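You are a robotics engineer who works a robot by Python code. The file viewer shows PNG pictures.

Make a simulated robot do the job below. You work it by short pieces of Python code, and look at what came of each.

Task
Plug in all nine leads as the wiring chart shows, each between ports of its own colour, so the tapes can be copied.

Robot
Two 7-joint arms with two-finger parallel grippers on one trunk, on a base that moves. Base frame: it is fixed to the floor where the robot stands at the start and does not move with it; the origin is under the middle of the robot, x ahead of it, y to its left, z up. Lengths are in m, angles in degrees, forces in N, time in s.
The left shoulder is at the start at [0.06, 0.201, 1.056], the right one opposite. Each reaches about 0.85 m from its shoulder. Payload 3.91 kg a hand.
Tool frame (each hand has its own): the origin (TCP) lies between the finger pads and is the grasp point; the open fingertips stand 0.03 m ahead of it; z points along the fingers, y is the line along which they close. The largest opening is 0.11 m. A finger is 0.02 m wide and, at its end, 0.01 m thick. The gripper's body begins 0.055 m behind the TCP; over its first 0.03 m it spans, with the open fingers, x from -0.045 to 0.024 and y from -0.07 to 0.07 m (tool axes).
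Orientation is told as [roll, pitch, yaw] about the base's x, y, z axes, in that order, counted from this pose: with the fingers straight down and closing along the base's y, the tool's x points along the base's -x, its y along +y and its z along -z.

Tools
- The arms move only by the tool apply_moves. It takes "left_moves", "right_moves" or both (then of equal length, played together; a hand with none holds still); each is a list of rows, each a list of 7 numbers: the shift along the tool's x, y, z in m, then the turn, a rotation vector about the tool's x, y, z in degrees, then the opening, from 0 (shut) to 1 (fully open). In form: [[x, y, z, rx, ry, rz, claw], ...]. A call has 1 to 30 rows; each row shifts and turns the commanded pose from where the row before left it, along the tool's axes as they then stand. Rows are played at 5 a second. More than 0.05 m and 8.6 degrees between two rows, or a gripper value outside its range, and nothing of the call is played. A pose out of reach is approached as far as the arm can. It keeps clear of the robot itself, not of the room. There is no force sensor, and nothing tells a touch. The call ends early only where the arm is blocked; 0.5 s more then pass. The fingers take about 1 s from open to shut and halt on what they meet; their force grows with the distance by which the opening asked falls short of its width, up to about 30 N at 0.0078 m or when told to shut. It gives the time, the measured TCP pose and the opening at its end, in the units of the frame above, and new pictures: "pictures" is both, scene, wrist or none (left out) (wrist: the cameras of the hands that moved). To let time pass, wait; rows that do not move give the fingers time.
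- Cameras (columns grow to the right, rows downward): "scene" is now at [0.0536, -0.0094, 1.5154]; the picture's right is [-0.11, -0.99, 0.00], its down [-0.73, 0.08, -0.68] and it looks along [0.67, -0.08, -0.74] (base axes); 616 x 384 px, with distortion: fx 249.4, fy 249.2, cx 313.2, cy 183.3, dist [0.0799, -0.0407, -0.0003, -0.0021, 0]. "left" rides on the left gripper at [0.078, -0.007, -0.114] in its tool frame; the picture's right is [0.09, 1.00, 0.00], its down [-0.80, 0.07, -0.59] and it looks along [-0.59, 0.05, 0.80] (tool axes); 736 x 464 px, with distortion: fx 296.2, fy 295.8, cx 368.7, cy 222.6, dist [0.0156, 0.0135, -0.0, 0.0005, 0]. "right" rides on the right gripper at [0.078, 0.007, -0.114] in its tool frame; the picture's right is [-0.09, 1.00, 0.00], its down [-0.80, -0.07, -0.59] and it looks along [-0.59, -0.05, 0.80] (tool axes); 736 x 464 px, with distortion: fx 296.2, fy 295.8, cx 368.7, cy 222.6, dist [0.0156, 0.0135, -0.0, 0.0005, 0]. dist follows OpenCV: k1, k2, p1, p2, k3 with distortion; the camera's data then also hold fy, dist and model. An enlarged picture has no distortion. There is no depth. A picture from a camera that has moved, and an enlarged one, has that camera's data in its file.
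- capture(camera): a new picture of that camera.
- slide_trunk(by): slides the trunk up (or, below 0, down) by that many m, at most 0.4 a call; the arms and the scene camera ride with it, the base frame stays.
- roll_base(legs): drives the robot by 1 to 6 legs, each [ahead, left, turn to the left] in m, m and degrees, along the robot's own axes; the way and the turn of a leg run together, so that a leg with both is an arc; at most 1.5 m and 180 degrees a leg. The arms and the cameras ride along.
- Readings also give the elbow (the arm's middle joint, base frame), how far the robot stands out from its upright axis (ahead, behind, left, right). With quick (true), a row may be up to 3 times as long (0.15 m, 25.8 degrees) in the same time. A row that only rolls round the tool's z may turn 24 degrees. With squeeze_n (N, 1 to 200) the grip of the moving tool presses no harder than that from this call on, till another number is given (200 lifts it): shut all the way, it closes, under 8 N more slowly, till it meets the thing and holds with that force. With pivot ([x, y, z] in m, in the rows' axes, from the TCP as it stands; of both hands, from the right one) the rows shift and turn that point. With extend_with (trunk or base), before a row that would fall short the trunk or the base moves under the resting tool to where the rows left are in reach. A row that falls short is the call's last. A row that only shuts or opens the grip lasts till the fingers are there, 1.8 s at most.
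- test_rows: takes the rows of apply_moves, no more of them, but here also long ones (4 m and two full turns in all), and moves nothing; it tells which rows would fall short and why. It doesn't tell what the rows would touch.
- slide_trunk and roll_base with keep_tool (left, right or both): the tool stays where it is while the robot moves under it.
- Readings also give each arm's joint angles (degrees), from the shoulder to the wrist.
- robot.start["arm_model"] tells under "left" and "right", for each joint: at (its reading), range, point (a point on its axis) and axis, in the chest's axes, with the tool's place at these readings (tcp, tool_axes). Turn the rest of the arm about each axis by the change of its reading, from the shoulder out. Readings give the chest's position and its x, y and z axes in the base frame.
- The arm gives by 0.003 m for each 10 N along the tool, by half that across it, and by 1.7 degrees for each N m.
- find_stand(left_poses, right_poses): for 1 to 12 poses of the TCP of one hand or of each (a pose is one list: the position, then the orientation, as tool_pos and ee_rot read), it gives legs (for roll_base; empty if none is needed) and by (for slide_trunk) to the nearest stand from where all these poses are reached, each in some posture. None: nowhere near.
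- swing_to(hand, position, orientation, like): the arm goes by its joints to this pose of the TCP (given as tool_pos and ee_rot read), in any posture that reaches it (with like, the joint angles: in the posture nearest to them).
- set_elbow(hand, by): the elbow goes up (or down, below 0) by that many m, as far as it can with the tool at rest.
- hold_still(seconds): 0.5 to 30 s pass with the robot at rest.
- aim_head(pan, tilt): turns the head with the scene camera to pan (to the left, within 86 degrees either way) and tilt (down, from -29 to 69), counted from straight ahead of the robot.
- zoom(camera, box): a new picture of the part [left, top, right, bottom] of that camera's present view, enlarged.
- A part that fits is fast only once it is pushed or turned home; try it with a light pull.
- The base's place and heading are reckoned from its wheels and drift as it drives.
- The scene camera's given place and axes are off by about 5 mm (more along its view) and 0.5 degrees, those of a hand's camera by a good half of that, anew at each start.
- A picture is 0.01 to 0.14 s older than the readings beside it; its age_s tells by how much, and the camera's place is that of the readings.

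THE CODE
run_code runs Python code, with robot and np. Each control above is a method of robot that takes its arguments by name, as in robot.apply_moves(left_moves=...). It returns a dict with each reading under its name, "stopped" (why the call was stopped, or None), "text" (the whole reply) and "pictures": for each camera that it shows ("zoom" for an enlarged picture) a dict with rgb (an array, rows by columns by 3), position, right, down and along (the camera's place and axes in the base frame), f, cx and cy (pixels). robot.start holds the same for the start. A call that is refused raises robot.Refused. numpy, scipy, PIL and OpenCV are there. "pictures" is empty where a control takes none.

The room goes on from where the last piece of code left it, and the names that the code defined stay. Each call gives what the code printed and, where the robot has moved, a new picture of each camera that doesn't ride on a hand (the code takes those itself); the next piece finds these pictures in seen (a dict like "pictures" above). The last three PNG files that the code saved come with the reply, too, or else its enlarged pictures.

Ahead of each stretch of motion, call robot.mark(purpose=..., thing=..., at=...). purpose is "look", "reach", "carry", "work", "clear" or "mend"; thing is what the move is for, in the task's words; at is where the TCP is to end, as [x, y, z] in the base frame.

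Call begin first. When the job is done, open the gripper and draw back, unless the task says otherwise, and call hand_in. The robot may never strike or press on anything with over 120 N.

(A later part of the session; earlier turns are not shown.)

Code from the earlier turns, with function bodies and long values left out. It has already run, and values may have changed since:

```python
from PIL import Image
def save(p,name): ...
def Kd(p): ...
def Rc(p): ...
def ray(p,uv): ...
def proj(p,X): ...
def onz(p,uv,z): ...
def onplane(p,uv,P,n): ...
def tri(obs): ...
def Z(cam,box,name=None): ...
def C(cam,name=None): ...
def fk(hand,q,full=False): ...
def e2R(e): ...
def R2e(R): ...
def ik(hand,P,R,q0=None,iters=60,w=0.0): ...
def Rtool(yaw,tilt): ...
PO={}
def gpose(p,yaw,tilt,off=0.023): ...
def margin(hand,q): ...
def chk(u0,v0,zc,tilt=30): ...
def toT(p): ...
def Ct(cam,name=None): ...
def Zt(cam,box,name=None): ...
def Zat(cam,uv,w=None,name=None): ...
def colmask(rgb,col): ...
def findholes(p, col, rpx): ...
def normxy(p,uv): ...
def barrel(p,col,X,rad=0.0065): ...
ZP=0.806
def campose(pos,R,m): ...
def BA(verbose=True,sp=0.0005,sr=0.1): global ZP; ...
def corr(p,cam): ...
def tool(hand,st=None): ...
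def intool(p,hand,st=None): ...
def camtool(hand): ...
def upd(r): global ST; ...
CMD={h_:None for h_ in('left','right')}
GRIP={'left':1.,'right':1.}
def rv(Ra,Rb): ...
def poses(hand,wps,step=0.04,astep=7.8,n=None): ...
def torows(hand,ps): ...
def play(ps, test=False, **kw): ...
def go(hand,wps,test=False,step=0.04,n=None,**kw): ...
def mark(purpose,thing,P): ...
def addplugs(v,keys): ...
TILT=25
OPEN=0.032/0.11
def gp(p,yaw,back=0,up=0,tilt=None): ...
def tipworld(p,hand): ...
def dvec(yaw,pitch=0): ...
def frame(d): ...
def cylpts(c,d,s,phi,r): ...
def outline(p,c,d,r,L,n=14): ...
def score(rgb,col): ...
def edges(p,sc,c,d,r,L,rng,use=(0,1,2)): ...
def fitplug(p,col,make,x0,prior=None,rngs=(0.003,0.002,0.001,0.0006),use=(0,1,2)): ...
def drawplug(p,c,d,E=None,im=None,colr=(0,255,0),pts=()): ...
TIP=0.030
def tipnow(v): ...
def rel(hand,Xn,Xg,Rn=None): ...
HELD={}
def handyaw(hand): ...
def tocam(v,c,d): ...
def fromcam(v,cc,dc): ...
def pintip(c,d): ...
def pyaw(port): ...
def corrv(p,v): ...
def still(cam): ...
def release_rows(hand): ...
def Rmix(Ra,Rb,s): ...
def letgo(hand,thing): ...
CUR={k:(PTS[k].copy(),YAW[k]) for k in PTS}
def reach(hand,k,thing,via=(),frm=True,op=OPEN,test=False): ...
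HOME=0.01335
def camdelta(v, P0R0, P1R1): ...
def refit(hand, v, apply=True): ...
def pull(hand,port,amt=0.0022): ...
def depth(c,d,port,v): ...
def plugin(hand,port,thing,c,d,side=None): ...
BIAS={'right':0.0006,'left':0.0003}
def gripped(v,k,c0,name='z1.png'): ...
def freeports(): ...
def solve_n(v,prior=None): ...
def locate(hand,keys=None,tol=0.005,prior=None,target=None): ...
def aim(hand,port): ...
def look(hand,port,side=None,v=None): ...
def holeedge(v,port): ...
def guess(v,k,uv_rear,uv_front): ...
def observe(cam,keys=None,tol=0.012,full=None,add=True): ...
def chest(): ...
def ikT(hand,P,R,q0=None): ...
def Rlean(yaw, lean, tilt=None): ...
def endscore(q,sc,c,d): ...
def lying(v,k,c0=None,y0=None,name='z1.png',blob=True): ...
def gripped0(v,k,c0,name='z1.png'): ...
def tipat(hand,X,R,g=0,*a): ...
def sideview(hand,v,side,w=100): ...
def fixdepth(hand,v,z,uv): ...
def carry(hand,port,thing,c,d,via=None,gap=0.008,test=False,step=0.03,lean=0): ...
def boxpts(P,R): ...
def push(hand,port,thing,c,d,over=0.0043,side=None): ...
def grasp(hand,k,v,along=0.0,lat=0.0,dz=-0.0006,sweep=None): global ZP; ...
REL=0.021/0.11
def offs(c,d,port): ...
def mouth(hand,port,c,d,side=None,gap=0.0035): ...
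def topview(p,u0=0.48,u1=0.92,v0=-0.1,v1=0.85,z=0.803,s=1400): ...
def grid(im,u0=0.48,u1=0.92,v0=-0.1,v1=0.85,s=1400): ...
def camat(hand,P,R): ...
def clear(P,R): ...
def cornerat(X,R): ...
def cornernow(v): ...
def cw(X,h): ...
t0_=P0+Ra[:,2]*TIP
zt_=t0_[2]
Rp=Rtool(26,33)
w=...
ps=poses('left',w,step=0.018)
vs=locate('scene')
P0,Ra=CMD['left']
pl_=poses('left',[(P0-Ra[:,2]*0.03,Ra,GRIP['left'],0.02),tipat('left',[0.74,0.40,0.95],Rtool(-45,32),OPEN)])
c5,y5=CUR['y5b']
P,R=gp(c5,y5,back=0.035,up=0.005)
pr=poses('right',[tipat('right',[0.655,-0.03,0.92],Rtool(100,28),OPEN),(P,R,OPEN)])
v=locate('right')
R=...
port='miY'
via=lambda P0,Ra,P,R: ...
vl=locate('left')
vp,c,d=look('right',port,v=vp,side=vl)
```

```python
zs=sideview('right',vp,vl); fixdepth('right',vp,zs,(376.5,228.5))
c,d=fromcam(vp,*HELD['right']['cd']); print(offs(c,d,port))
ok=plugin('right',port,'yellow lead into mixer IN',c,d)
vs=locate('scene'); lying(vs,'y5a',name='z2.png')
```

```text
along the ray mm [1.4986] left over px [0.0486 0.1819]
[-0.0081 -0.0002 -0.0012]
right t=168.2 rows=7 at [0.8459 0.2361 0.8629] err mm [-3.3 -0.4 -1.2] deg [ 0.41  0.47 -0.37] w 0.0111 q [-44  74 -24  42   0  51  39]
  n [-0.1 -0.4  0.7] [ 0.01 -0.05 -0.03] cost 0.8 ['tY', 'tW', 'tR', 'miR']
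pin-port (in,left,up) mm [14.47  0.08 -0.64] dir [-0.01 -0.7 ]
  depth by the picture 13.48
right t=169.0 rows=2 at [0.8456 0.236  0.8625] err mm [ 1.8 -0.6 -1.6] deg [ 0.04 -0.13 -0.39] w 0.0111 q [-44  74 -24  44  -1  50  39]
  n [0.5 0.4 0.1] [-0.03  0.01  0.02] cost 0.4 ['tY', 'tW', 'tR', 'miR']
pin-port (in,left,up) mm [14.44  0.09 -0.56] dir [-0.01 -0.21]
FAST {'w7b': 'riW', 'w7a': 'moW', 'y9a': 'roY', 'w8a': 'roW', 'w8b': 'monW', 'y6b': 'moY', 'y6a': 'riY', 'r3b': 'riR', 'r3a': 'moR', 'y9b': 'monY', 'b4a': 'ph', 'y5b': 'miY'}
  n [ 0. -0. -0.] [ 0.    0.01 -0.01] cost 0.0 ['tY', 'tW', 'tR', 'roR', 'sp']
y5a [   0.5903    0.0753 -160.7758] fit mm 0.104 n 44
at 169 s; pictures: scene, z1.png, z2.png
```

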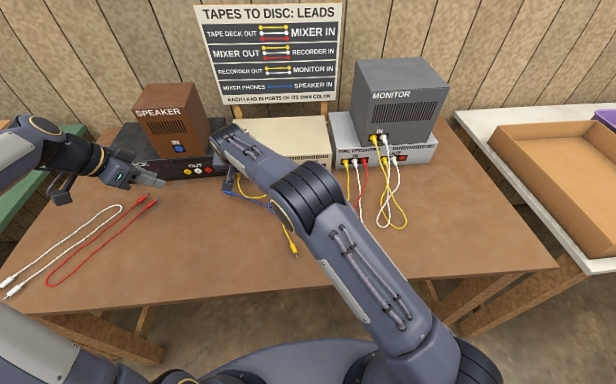

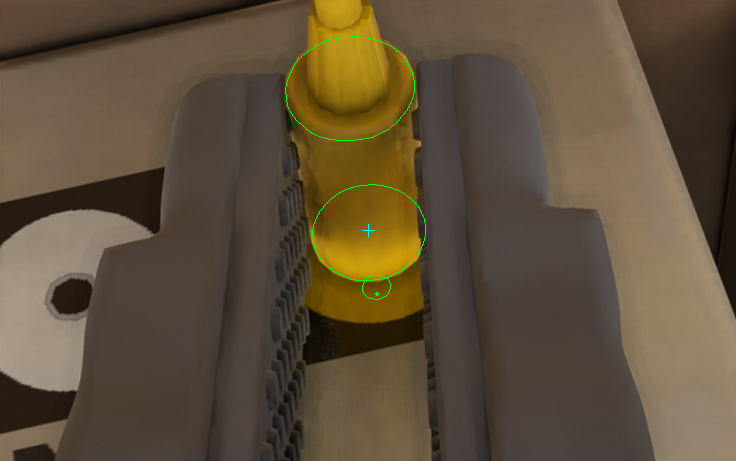

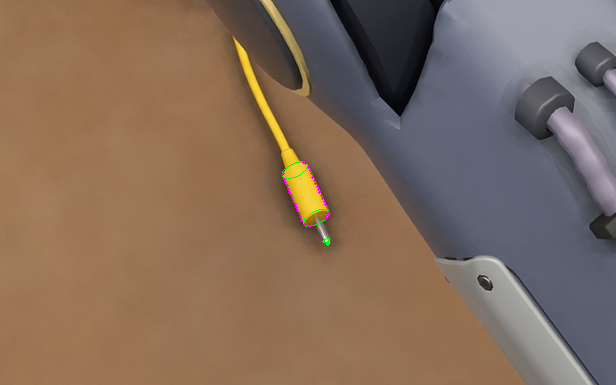

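```python
letgo('right','yellow lead at mixer IN')
P0,Ra=CMD['right']
pr=poses('right',[(P0-Ra[:,2]*0.035,Ra,REL,0.025),tipat('right',[0.80,0.13,0.93],Rlean(5,-5,28),OPEN),tipat('right',[0.71,-0.13,0.955],Rtool(20,35),OPEN)])
P,R=gp(*CUR['y5a'],back=0.035,up=0.005)
pl_=poses('left',[tipat('left',[0.665,0.30,0.925],Rtool(-115,28),OPEN),(P,R,OPEN)])
pl_=[(*CMD['left'],GRIP['left'])]*1+pl_
print(len(pr),len(pl_)); play({'left':pl_,'right':pr},test=True)
mark('reach','yellow lead, second plug',gp(*CUR['y5a'])[0])
play({'left':pl_,'right':pr})
v=locate('left'); c,y=lying(v,'y5a'); vr=locate('right'); Image.fromarray(np.hstack([v['full']['rgb'],vr['full']['rgb']])).save('l.png')
```

```text
right t=170.0 rows=1 at [0.8433 0.2366 0.8628] err mm [-0.6  0.1 -1.3] deg [ 0.25 -0.04 -0.37] w 0.0209 q [-45  74 -24  44  -1  50  39]
13 18
18 every row is in reach
left t=174.8 rows=18 at [0.6153 0.0843 0.8708] err mm [-0.9 -0.1 -0.3] deg [-0.19 -0.2   0.02] w 0.0308 q [  -7   44   23   89  -15   76 -122]
right t=174.8 rows=18 at [ 0.6941 -0.1364  0.9801] err mm [ 0.2 -0.5  0.5] deg [0.01 0.3  0.16] w 0.032 q [-31   7 -27 111 -11  31 -12]
  n [0. 0. 0.] [0. 0. 0.] cost 0.0 []
y5a [   0.5918    0.077  -160.5872] fit mm 0.023 n 48
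  n [-0.2 -0.4 -0.3] [0.03 0.04 0.02] cost 0.5 ['tY', 'tW', 'tR', 'miW', 'miR', 'roR', 'sp']
at 175 s; pictures: scene, z1.png, l.png
```

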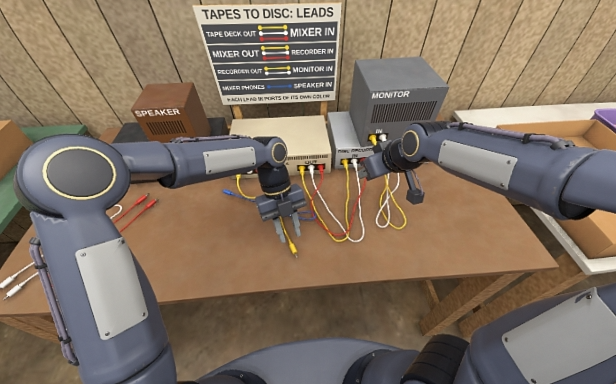

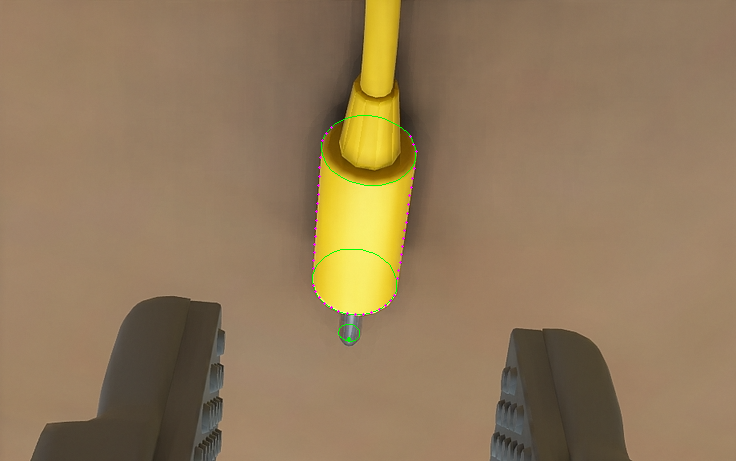

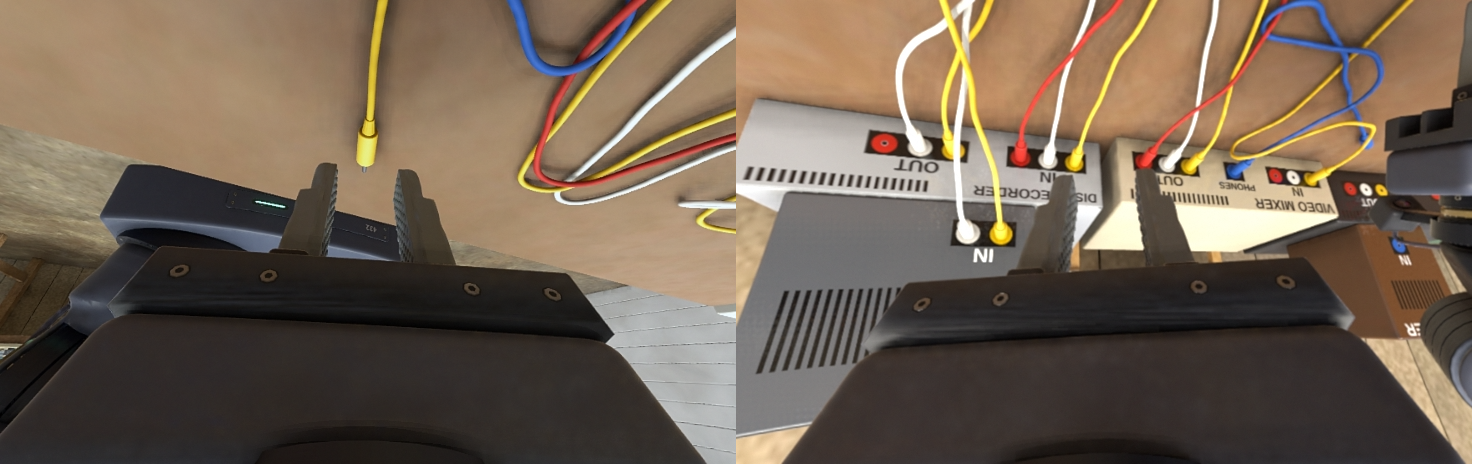

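```python
c,d=grasp('left','y5a',v)
c_g,d_g,cmd_g=c,d,CMD['left']
w=[tipat('left',[0.60,0.09,0.845],Rtool(-150,TILT),0,0.02),tipat('left',[0.645,0.16,0.905],Rtool(-95,TILT),0),tipat('left',[0.69,0.22,0.915],Rtool(-35,TILT),0),tipat('left',[0.715,0.30,0.885],Rtool(2,TILT),0)]
mark('carry','yellow lead to tape deck OUT',gp(PO['tY']-[0.0127,0,0],2)[0])
go('left',w,step=0.03)
vl=locate('left'); vr=locate('right'); Image.fromarray(np.hstack([vl['full']['rgb'],vr['full']['rgb']])).save('l.png')
Zt('right',[480,0,736,200],'z1.png'); Zt('scene',[190,160,350,260],'z2.png')
```

```text
left t=176.2 rows=4 at [0.6032 0.0807 0.8335] err mm [-2.2 -0.3 -0.1] deg [-0.07 -0.3   0.28] w 0.0308 q [  -8   47   21   93  -15   70 -123]
  n [-1.   0.1 -0.6] [-0.01  0.1  -0.04] cost 2.3 []
y5a [   0.5912    0.0766 -160.5184] fit mm 0.027 n 48
  r_eff 6.058 farther by -1.0 n 28 plug rel tip [-0.   0.2  1.2]
left t=177.3 rows=2 at [0.6044 0.0811 0.8338] err mm [-1.1  0.3 -0.4] deg [-0.23  0.1   0.37] w 0.011 q [  -8   47   21   93  -15   69 -123]
held y5a [0.5908 0.0765 0.8077] fit 0.03 19 rel tip (along,left,up) [ 1.  -0.   0.6]
  in grip, rel tip [ 0.8 -0.1  0.8]
left t=182.3 rows=23 at [0.7017 0.2999 0.9108] err mm [-0.7  0.4 -1.4] deg [0.18 0.2  0.18] w 0.011 q [-18  16 -18 110 -27  32  19]
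  n [-0.3 -0.2 -0.9] [-0.    0.05  0.05] cost 2.0 ['tiY', 'tiW', 'tiR', 'tY', 'miW', 'miR']
  n [ 0.  -0.1 -0.2] [0.01 0.03 0.01] cost 0.3 ['tiW', 'tiR', 'tY', 'tW', 'tR', 'miW', 'miR', 'roR', 'sp']
at 184 s; pictures: scene, l.png, z1.png, z2.png
```

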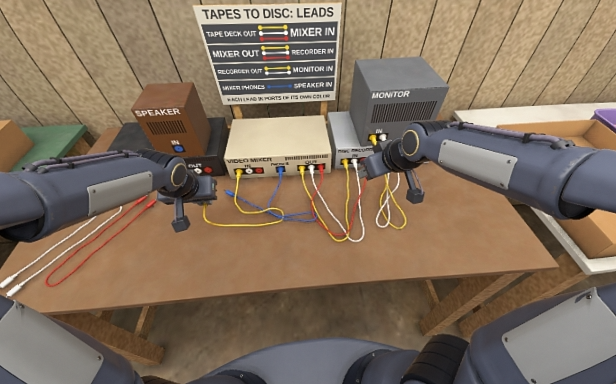

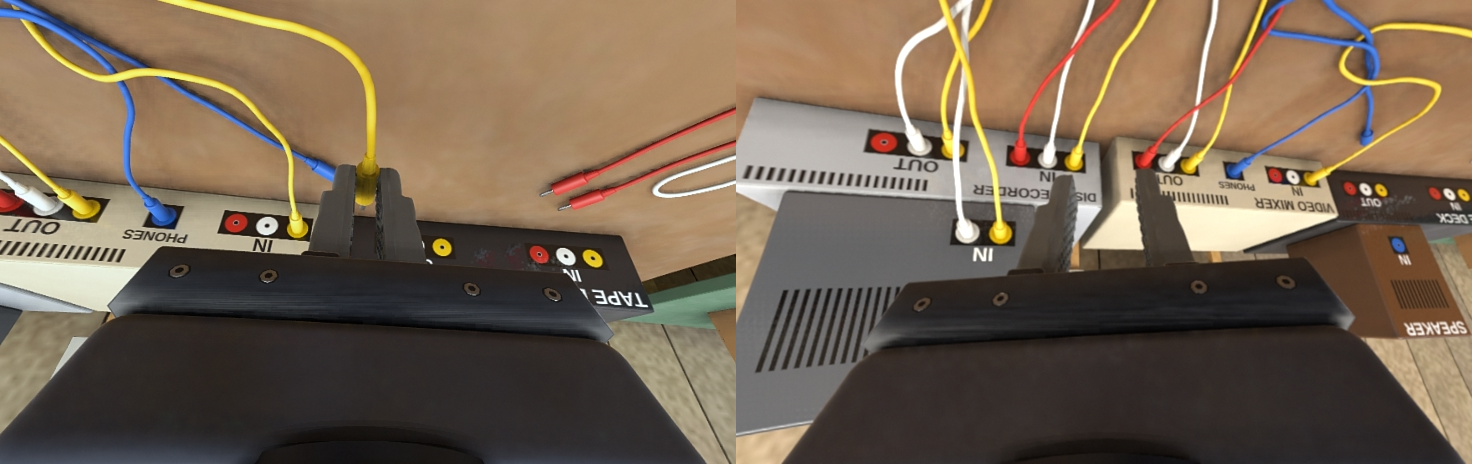

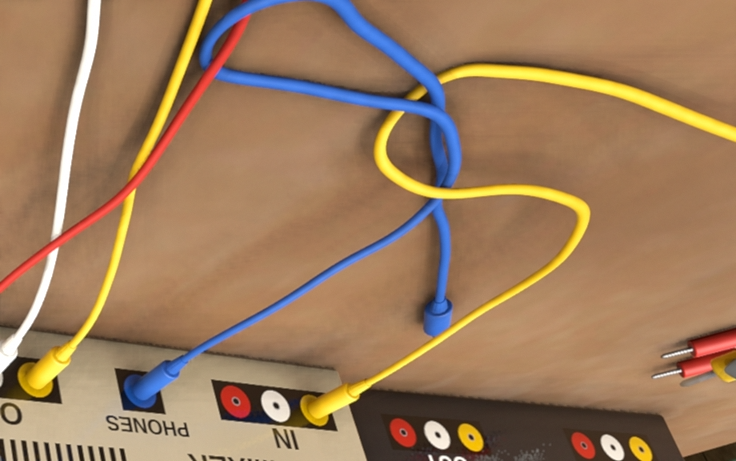

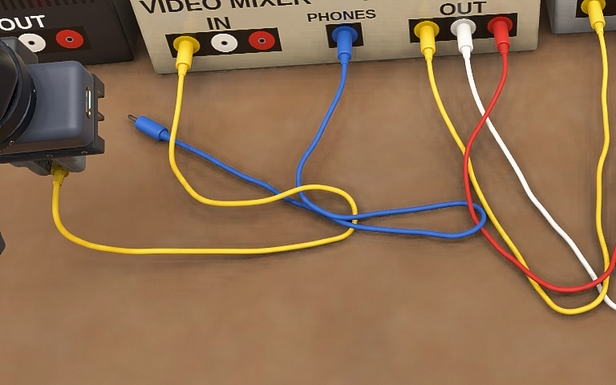

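```python
c,d=fromcam(vl,*HELD['left']['cd']); port='tY'
via=lambda P0,Ra,P,R:[tipat('left',[0.775,0.39,0.855],Rtool(2,TILT))]
carry('left',port,'yellow lead to tape deck OUT',c,d,via=via,step=0.025)
vp=locate('left',target=port); vr=locate('right')
vp,c,d=look('left',port,v=vp,side=vr); refit('left',vp); Image.fromarray(np.hstack([vp['full']['rgb'],vr['full']['rgb']])).save('l.png')
Zt('scene',[190,160,350,260],'z2.png')
```

```text
left t=186.3 rows=10 at [0.8402 0.4042 0.8614] err mm [-1.1  0.2 -2.4] deg [ 0.02  0.2  -0.39] w 0.011 q [  5  39 -10  76 -12  37  -6]
  n [-0.5  1.1  0.2] [-0.05 -0.04  0.04] cost 1.3 ['tiY', 'tiW', 'tiR', 'tR', 'tY']
  n [ 0.1 -0.1 -0.3] [0.01 0.04 0.01] cost 0.4 ['tY', 'tW', 'tR', 'miW', 'miR', 'roR', 'sp']
pin-port (in,left,up) mm [-7.53  0.46 -0.96] dir [ 0.27 -0.44]
  in-grip change: up mm -0.23 pitch -0.4 left -0.0 fit 0.044 20
at 186 s; pictures: scene, z1.png, l.png, z2.png
```

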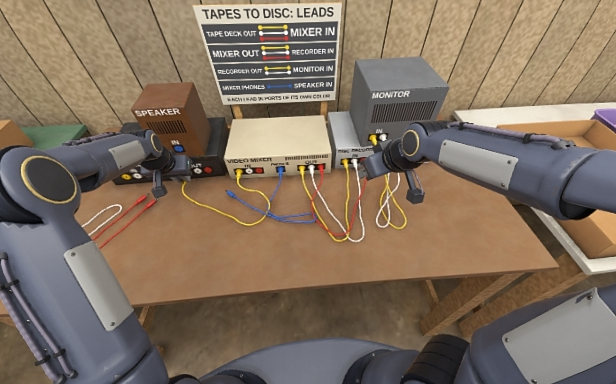

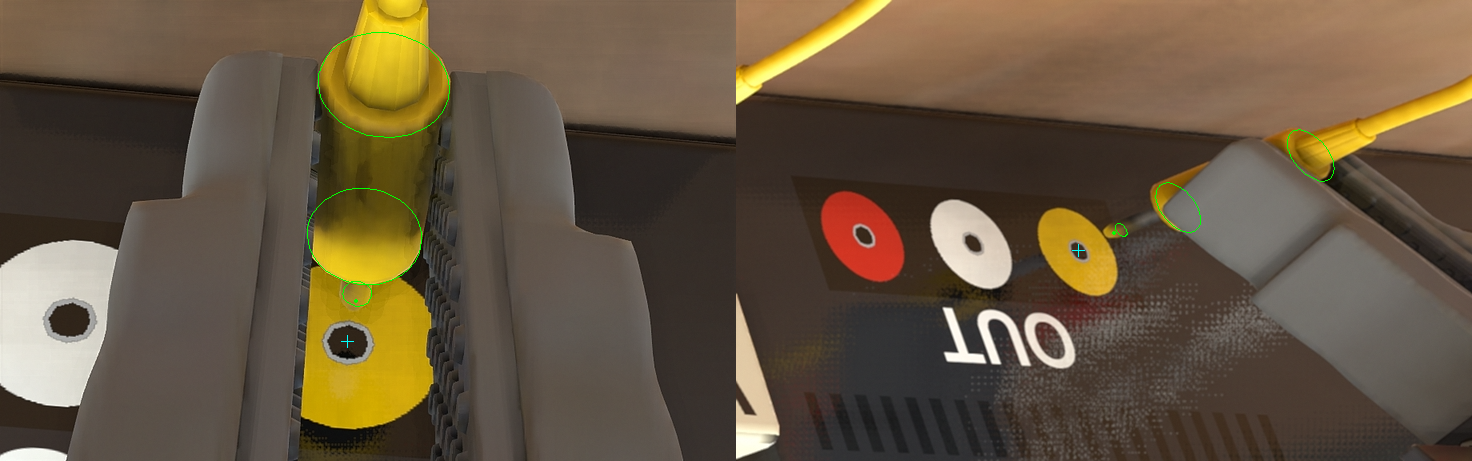

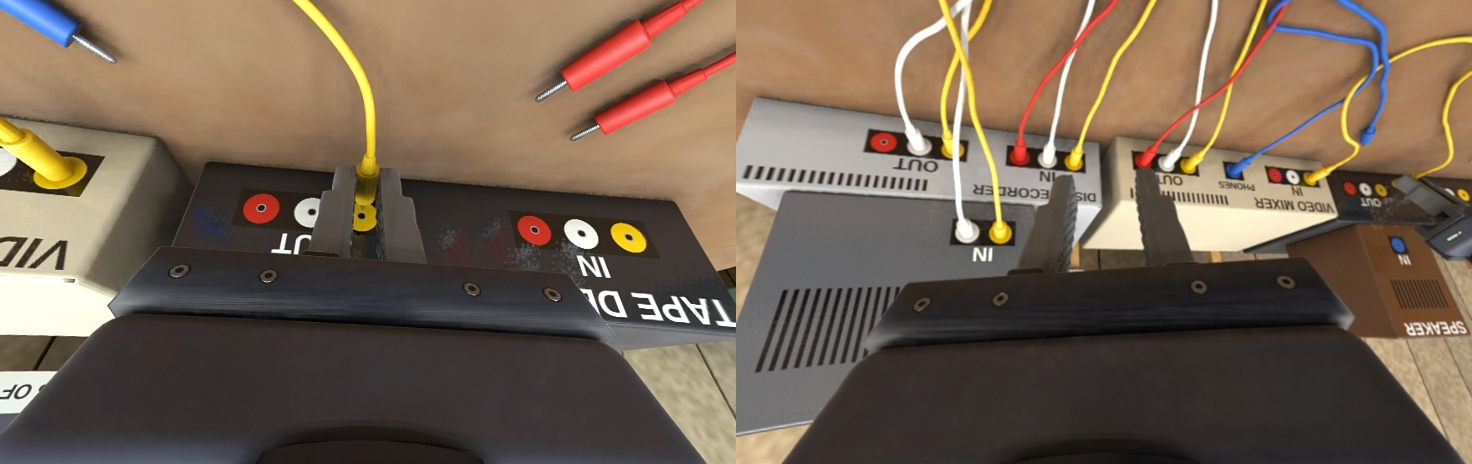

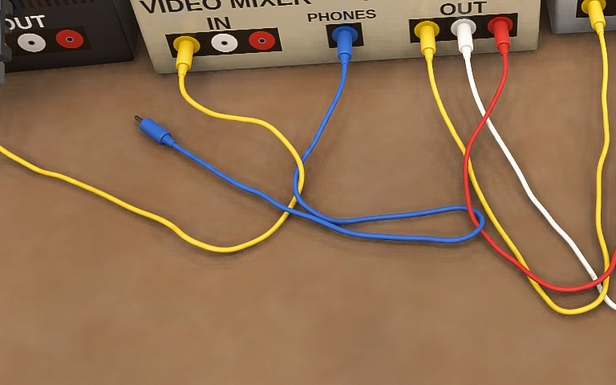

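```python
cc,dc=HELD['left']['cd']; HELD['left']['cd']=(cc*(1+0.0006/np.linalg.norm(cc)),dc)
c,d=fromcam(vp,*HELD['left']['cd'])
ok=plugin('left',port,'yellow lead into tape deck OUT',c,d)
print(CUR['r2a'],CUR['r2b'])
CUR['r2a']=(np.array([0.8106,0.529,ZP]),-34.);CUR['r2b']=(np.array([0.7896,0.496,ZP]),-34.)
for k in('r2a','r2b'): lying(vp,k,name=None) if False else None
vl=locate('left',keys=[k for k in freeports()])
for k in('r2a','r2b'): lying(vl,k,name='z2.png')
```

```text
left t=188.0 rows=7 at [0.8613 0.4045 0.8631] err mm [-4.8  0.2 -2. ] deg [ 0.16  0.9  -0.3 ] w 0.011 q [  6  43  -9  69 -11  41  -7]
  n [ 0.1  0.2 -0.1] [-0.01  0.    0.07] cost 0.3 ['tiY', 'tiW', 'tiR', 'tW', 'tR']
pin-port (in,left,up) mm [13.14  0.3   0.07] dir [ 0.24 -1.13]
  depth by the picture 13.24
left t=188.9 rows=2 at [0.8608 0.4044 0.8626] err mm [ 1.5  0.3 -2.5] deg [-0.01  0.   -0.03] w 0.011 q [  5  42  -9  70 -12  39  -7]
  n [-0.2  0.6 -0.3] [-0.02  0.04 -0.15] cost 1.6 ['tiY', 'tiW', 'tiR', 'tW', 'tR']
pin-port (in,left,up) mm [13.16  0.24  0.2 ] dir [ 0.17 -0.09]
FAST {'w7b': 'riW', 'w7a': 'moW', 'y9a': 'roY', 'w8a': 'roW', 'w8b': 'monW', 'y6b': 'moY', 'y6a': 'riY', 'r3b': 'riR', 'r3a': 'moR', 'y9b': 'monY', 'b4a': 'ph', 'y5b': 'miY', 'y5a': 'tY'}
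(array([0.8085, 0.5283, 0.807 ]), -34.00380382323283) (array([0.7873, 0.4946, 0.807 ]), -33.372404230080505)
  n [-0.2  0.6 -0.3] [-0.02  0.04 -0.15] cost 1.6 ['tiY', 'tiW', 'tiR', 'tW', 'tR']
r2a [  0.8085   0.5289 -31.887 ] fit mm 0.027 n 44
r2b [  0.7874   0.4952 -31.9839] fit mm 0.022 n 27
at 189 s; pictures: scene, z1.png, z2.png
```

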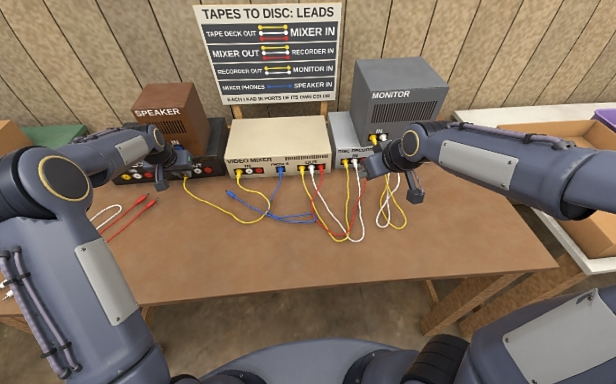

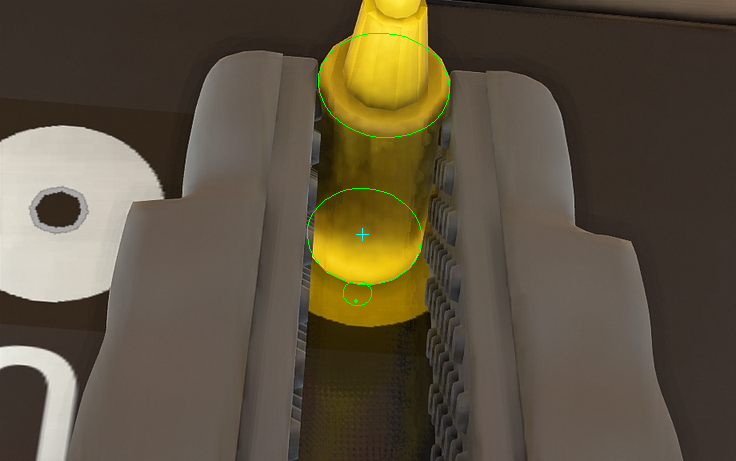

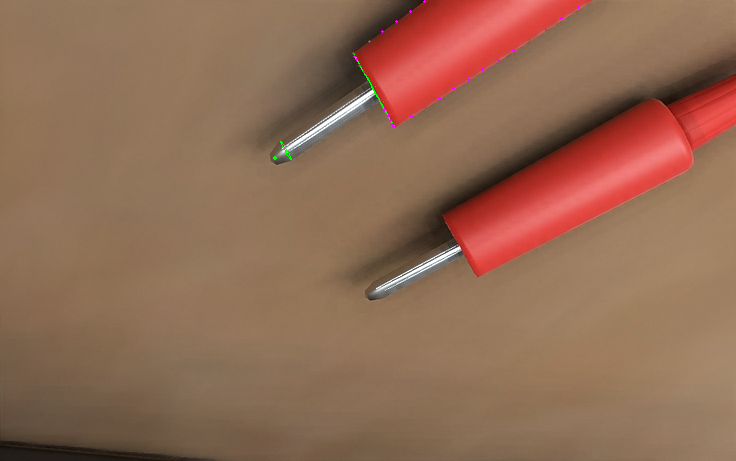

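```python
letgo('left','yellow lead at tape deck OUT')
r=reach('left','r2b','red lead, first plug',via=[tipat('left',[0.81,0.46,0.868],Rtool(-18,TILT),OPEN)])
v=locate('left'); c,y=lying(v,'r2b'); save(v['full'],'l.png')
```

```text
left t=190.0 rows=1 at [0.8587 0.4041 0.863 ] err mm [-0.7 -0.  -2.1] deg [-0.01  0.1  -0.03] w 0.021 q [  5  42  -9  71 -12  39  -7]
left t=192.7 rows=7 at [0.7619 0.5082 0.8698] err mm [-2.2 -1.5 -1.3] deg [ 0.21 -0.1   0.01] w 0.0316 q [ 36  34  10  73  -1  52 -64]
  n [ 0.8 -0.3 -0.3] [ 0.02  0.05 -0.01] cost 0.8 ['tiY', 'tiW']
r2b [  0.7871   0.496  -31.9261] fit mm 0.048 n 48
at 193 s; pictures: scene, z1.png, l.png
```

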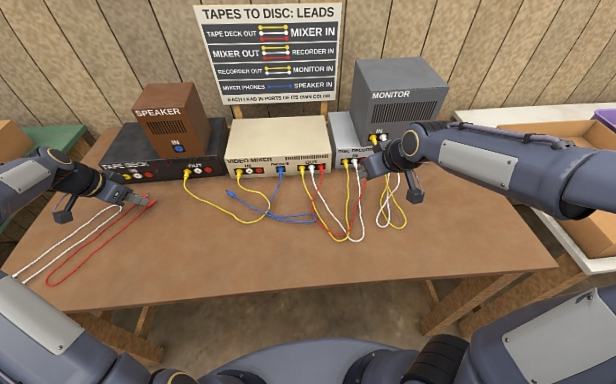

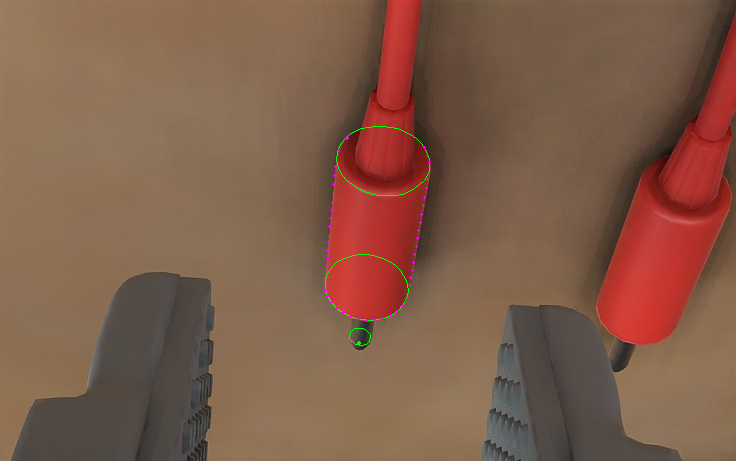

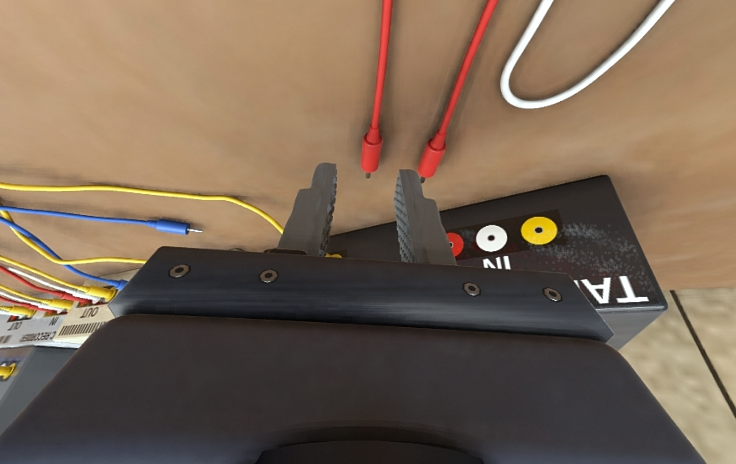

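```python
BIAS['left']=0.0006
c,d=grasp('left','r2b',v)
port='tR'
via=lambda P0,Ra,P,R:[tipat('left',[0.782,0.488,0.84],Rtool(-28,TILT),0,0.02),tipat('left',[0.765,0.385,0.865],Rtool(-10,TILT)),tipat('left',[0.795,0.343,0.85],Rtool(1,TILT))]
carry('left',port,'red lead to tape deck OUT',c,d,via=via)
vp=locate('left',target=port); vr=locate('right')
vp,c,d=look('left',port,v=vp,side=vr); refit('left',vp); Image.fromarray(np.hstack([vp['full']['rgb'],vr['full']['rgb']])).save('l.png')
print(clear(*rel('left',pintip(c,d),PO[port]+dvec(pyaw(port))*HOME)))
```

```text
left t=193.9 rows=4 at [0.7764 0.5044 0.8344] err mm [-1.5  0.3 -1.3] deg [ 0.23 -0.1   0.07] w 0.0316 q [ 35  38  10  72  -1  49 -64]
  n [-0.3 -1.4  0. ] [ 0.01  0.05 -0.04] cost 1.9 []
r2b [  0.7863   0.4958 -32.0195] fit mm 0.028 n 48
  r_eff 6.075 farther by 1.66 n 28 plug rel tip [ 0.2 -0.6 -0.4]
left t=194.8 rows=2 at [0.7772 0.5043 0.8325] err mm [-0.5  0.8 -2.2] deg [ 0.29 -0.   -0.02] w 0.0108 q [ 35  38  10  72  -1  49 -64]
held r2b [0.7875 0.4951 0.8065] fit 0.034 19 rel tip (along,left,up) [0.6 0.  0.6]
  in grip, rel tip [0.9 0.  0.4]
left t=197.8 rows=12 at [0.8405 0.3416 0.862 ] err mm [-1.3  0.2 -2. ] deg [ 0.29  0.2  -0.03] w 0.0108 q [ -3  39 -11  80 -16  36   4]
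  n [ 0.   0.  -0.2] [-0.   -0.34  0.33] cost 7.9 ['tiY', 'tiW', 'tiR', 'miW', 'miR', 'tR']
  n [-0.4 -0.1  0.5] [-0.    0.04 -0.06] cost 0.9 ['tiY', 'tiW', 'tiR', 'tW', 'tR', 'miW', 'miR', 'roR']
pin-port (in,left,up) mm [-9.27  0.52  0.15] dir [-0.31 -0.19]
  in-grip change: up mm -0.23 pitch -0.29 left -0.0 fit 0.043 20
{'mix': 0.0269, 'tape': 0.0343, 'sp': 0.0038}
at 198 s; pictures: scene, z2.png, z1.png, l.png
```

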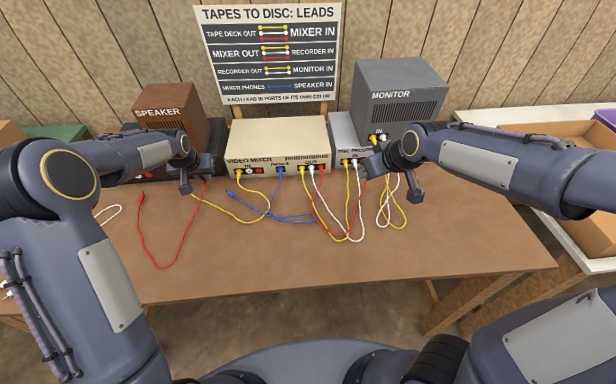

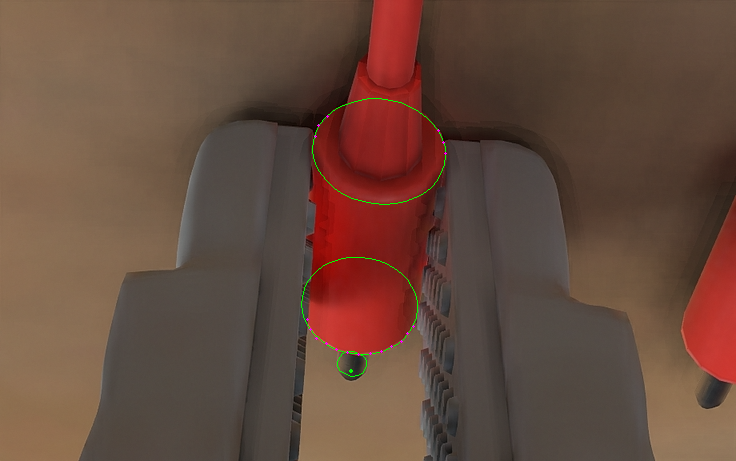

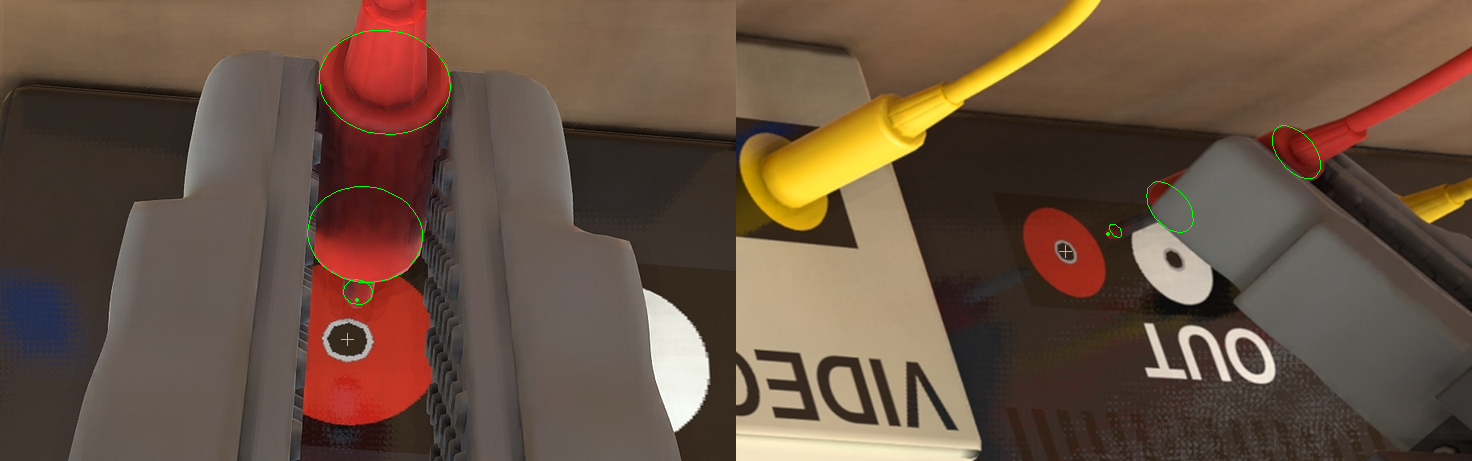

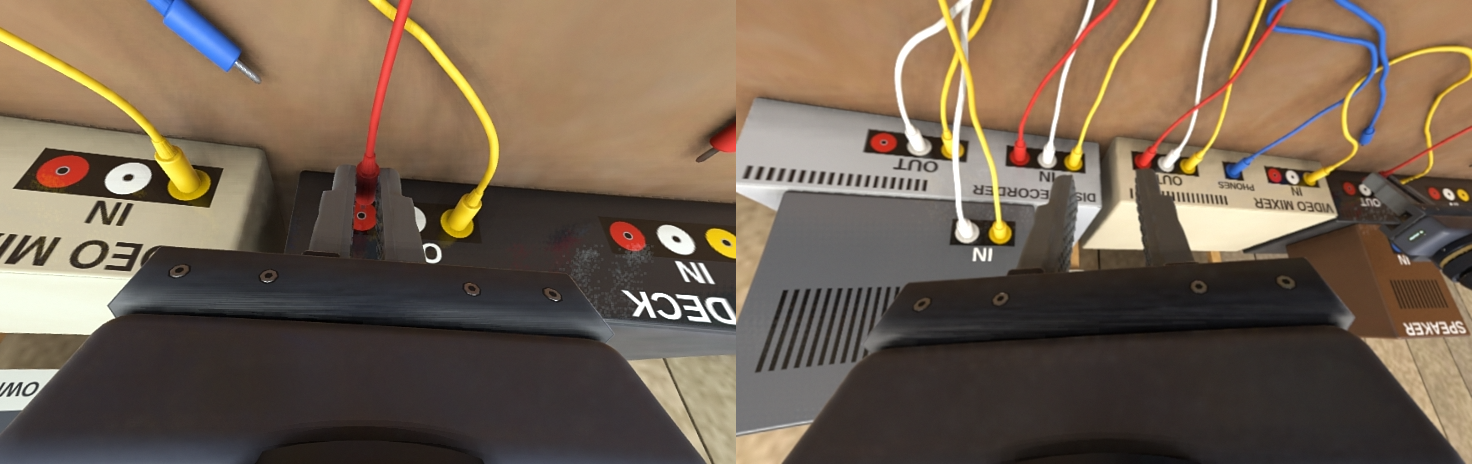

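```python
ok=plugin('left',port,'red lead into tape deck OUT',c,d)
vs=locate('scene'); Zt('scene',[0,180,200,305],'z2.png')
print(CUR['w1a'],CUR['w1b'])
```

```text
left t=199.3 rows=7 at [0.8632 0.3406 0.8635] err mm [-5.6 -1.1 -0.4] deg [ 0.35  0.8  -0.12] w 0.0108 q [ -2  43 -10  72 -16  40   3]
  n [ 0.4 -0.   0.7] [ 0.01  0.02 -0.08] cost 1.0 ['tiW', 'tiR', 'miW', 'miR']
pin-port (in,left,up) mm [14.03  0.03 -0.46] dir [-0.06 -0.8 ]
  depth by the picture 13.37
left t=200.1 rows=2 at [0.8629 0.3406 0.8632] err mm [-0.1 -1.  -0.7] deg [ 0.29 -0.1  -0.03] w 0.0108 q [ -2  43 -10  73 -16  38   3]
  n [-0.1  0.4 -0.4] [-0.01 -0.02 -0.03] cost 0.4 ['tiW', 'tiR', 'miW', 'miR']
pin-port (in,left,up) mm [14.03  0.   -0.24] dir [-0.07 -0.03]
FAST {'w7b': 'riW', 'w7a': 'moW', 'y9a': 'roY', 'w8a': 'roW', 'w8b': 'monW', 'y6b': 'moY', 'y6a': 'riY', 'r3b': 'riR', 'r3a': 'moR', 'y9b': 'monY', 'b4a': 'ph', 'y5b': 'miY', 'y5a': 'tY', 'r2b': 'tR'}
  n [ 0. -0. -0.] [ 0.   -0.   -0.01] cost 0.0 ['tiR', 'miW', 'miR']
(array([0.5783, 0.7564, 0.8088]), 143.65338263893207) (array([0.5559, 0.7238, 0.8088]), 144.2242740267559)
at 200 s; pictures: scene, z1.png, z2.png
```

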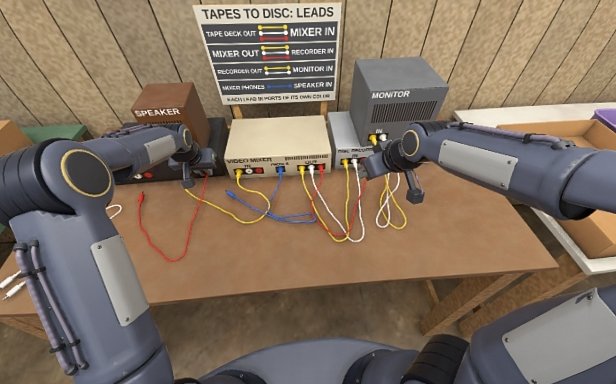

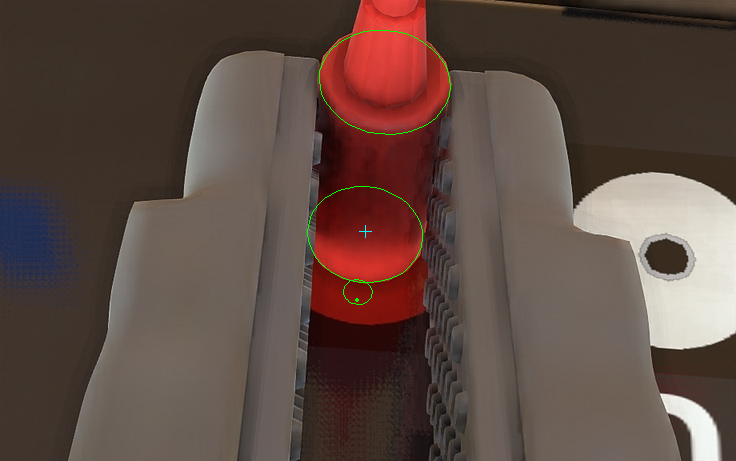

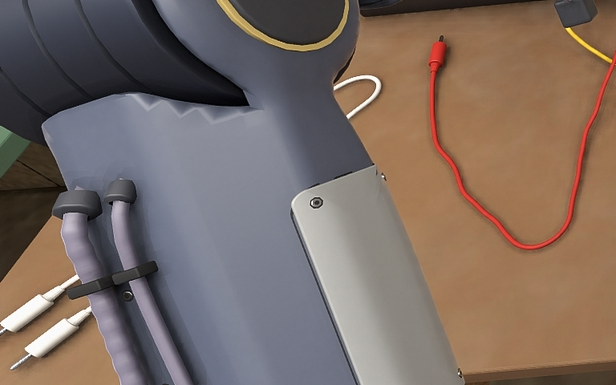

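```python
CUR['w1b']=(np.array([0.5559,0.7265,ZP]),144.2); CUR['w1a']=(np.array([0.578,0.759,ZP]),143.7)
lying(vs,'w1b',name=None); lying(vs,'w1a',name=None)
letgo('left','red lead at tape deck OUT')
via=[tipat('left',[0.78,0.44,0.895],Rtool(30,TILT),OPEN),tipat('left',[0.66,0.62,0.89],Rtool(100,TILT),OPEN)]
reach('left','w1b','',via=via,test=True)
r=reach('left','w1b','white lead, first plug',via=via)
v=locate('left'); c,y=lying(v,'w1b'); save(v['full'],'l.png')
```

```text
w1b [  0.5509   0.7276 145.3041] fit mm 0.077 n 38
w1a [  0.5735   0.7607 145.4569] fit mm 0.102 n 45
left t=201.0 rows=1 at [0.8617 0.3413 0.8633] err mm [-1.3 -0.3 -0.6] deg [ 0.29 -0.1  -0.03] w 0.0205 q [ -2  42 -10  74 -16  38   3]
21 every row is in reach
left t=205.7 rows=21 at [0.5723 0.7128 0.8693] err mm [-1.3  0.8 -1.8] deg [-0.16 -0.2   0.09] w 0.0318 q [ 16  45 -54  62  -2  71  94]
  n [0. 0. 0.] [0. 0. 0.] cost 0.0 []
w1b [  0.5534   0.7283 145.5364] fit mm 0.091 n 48
at 206 s; pictures: scene, z1.png, l.png
```

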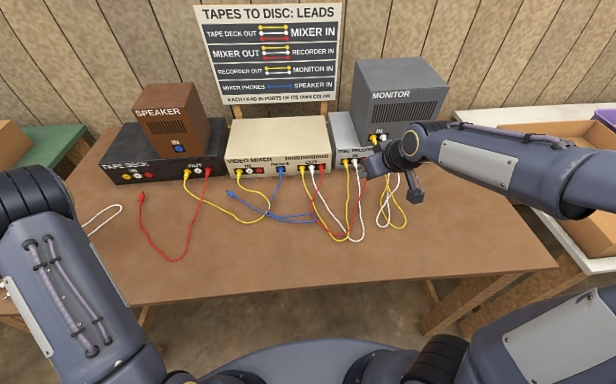

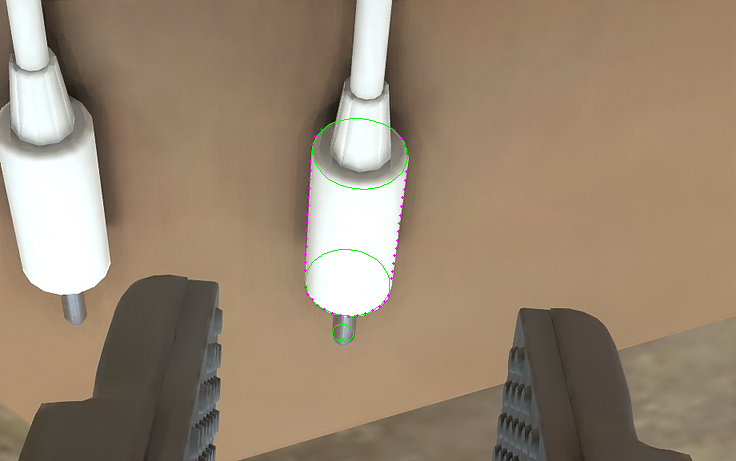

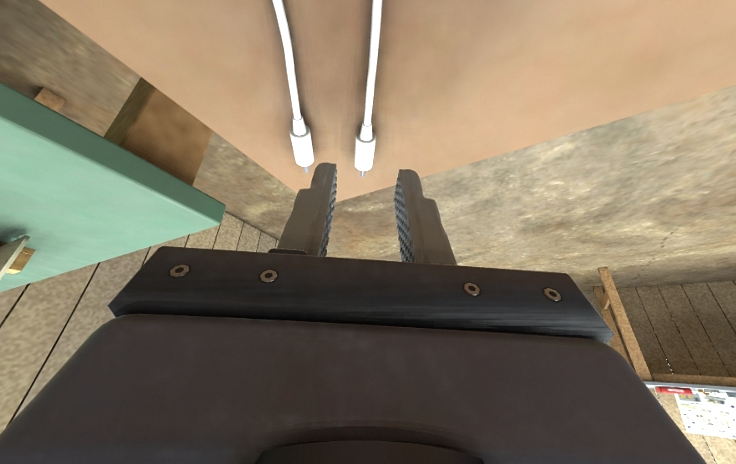

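```python
c,d=grasp('left','w1b',v)
port='tW'
via=lambda P0,Ra,P,R:[tipat('left',[0.565,0.715,0.845],Rtool(137,TILT),0,0.02),tipat('left',[0.645,0.575,0.90],Rtool(80,TILT)),tipat('left',[0.735,0.41,0.885],Rtool(20,TILT)),tipat('left',[0.808,0.372,0.855],Rtool(2,TILT))]
carry('left',port,'',c,d,via=via,test=True)
carry('left',port,'white lead to tape deck OUT',c,d,via=via)
vp=locate('left',target=port); vr=locate('right')
vp,c,d=look('left',port,v=vp,side=vr); refit('left',vp); Image.fromarray(np.hstack([vp['full']['rgb'],vr['full']['rgb']])).save('l.png')
```

```text
left t=206.7 rows=4 at [0.5629 0.7233 0.8327] err mm [-0.2  2.1 -2.9] deg [-0.38 -0.2   0.03] w 0.0318 q [ 19  48 -53  63   0  66  94]
  n [ 0.1 -0.1 -1. ] [ 0.08 -0.11  0.01] cost 2.5 []
w1b [  0.5542   0.7276 145.4856] fit mm 0.029 n 48
  r_eff 6.174 farther by 2.85 n 28 plug rel tip [ 0.3 -0.1 -0.8]
left t=207.6 rows=2 at [0.5636 0.7221 0.8318] err mm [ 0.6  0.7 -2.5] deg [-0.08  0.1   0.03] w 0.0105 q [ 19  47 -53  63   0  66  94]
held w1b [0.5508 0.7296 0.8059] fit 0.071 16 rel tip (along,left,up) [2.4 0.2 0.6]
  in grip, rel tip [1.8 0.2 1. ]
24 every row is in reach
left t=212.8 rows=24 at [0.8379 0.3702 0.8605] err mm [-1.9 -1.1 -2.6] deg [ 0.09  0.1  -0.03] w 0.0105 q [  0  39 -12  79 -13  36  -2]
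  n [-0.2  0.6  0.6] [-0.02  0.02 -0.08] cost 1.1 ['tiY', 'tiW', 'tiR', 'miW', 'tW']
  n [-0.3 -0.   0.5] [ 0.02  0.05 -0.05] cost 0.8 ['tiY', 'tiW', 'miW', 'miR', 'roR', 'sp']
pin-port (in,left,up) mm [-9.42 -1.83 -0.96] dir [-0.06 -0.34]
  in-grip change: up mm -0.56 pitch 2.93 left -0.09 fit 0.042 19
at 213 s; pictures: scene, z2.png, z1.png, l.png
```

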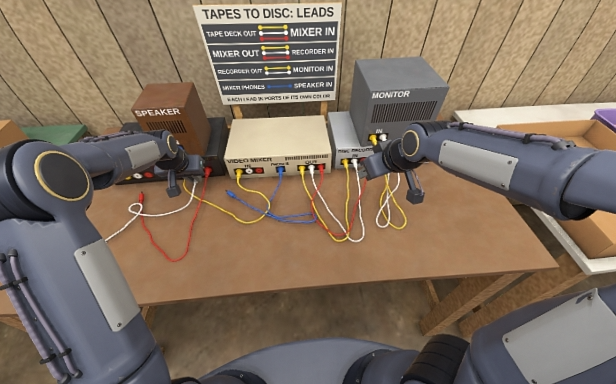

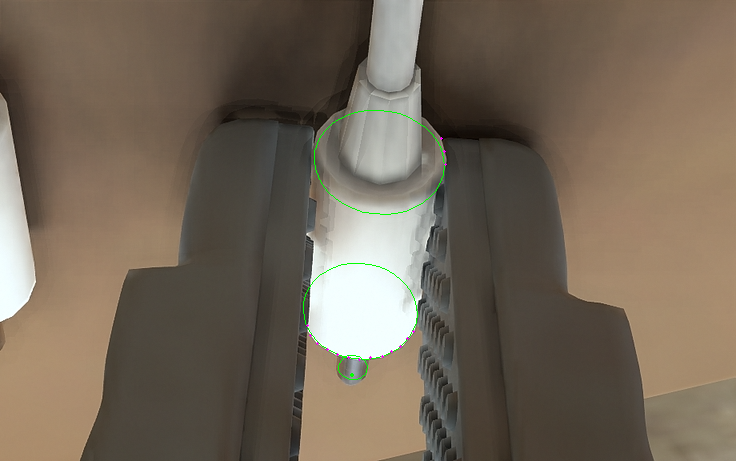

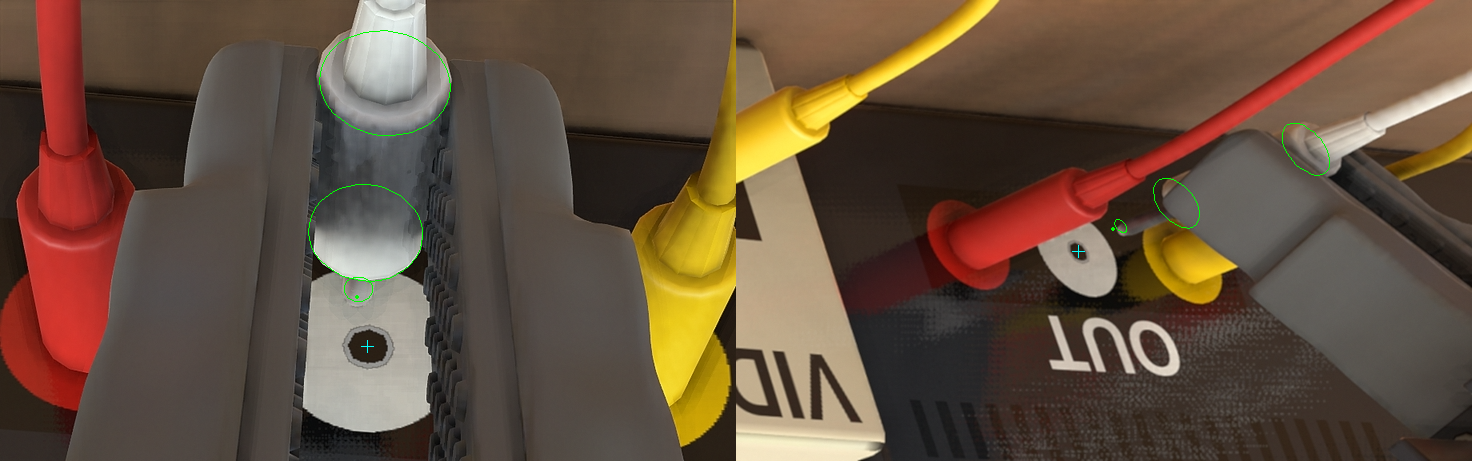

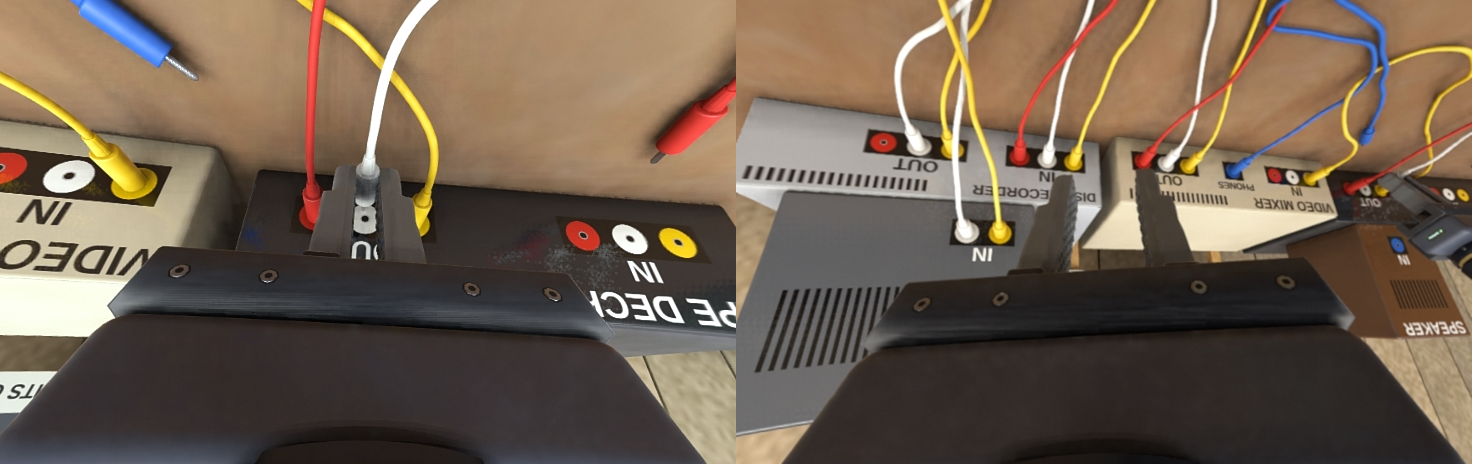

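```python
x,(c2,d2)=refit('left',vp); HELD['left']['cd']=tocam(vp,c2,d2)
zs=sideview('left',vp,vr); c,d=fromcam(vp,*HELD['left']['cd']); u=proj(zs,pintip(c,d)); print(u)
im=drawplug(zs,c,d,pts=[PO[port]]).crop((int(u[0])-60,int(u[1])-60,int(u[0])+140,int(u[1])+60)).resize((800,480),Image.BICUBIC); 
from PIL import ImageEnhance
ImageEnhance.Brightness(im).enhance(1.8).save('z2.png'); print(int(u[0])-60,int(u[1])-60)
```

```text
in-grip change: up mm -0.56 pitch 2.93 left -0.09 fit 0.043 19
[371.4533 232.1524]
311 172
at 213 s; pictures: z2.png
```

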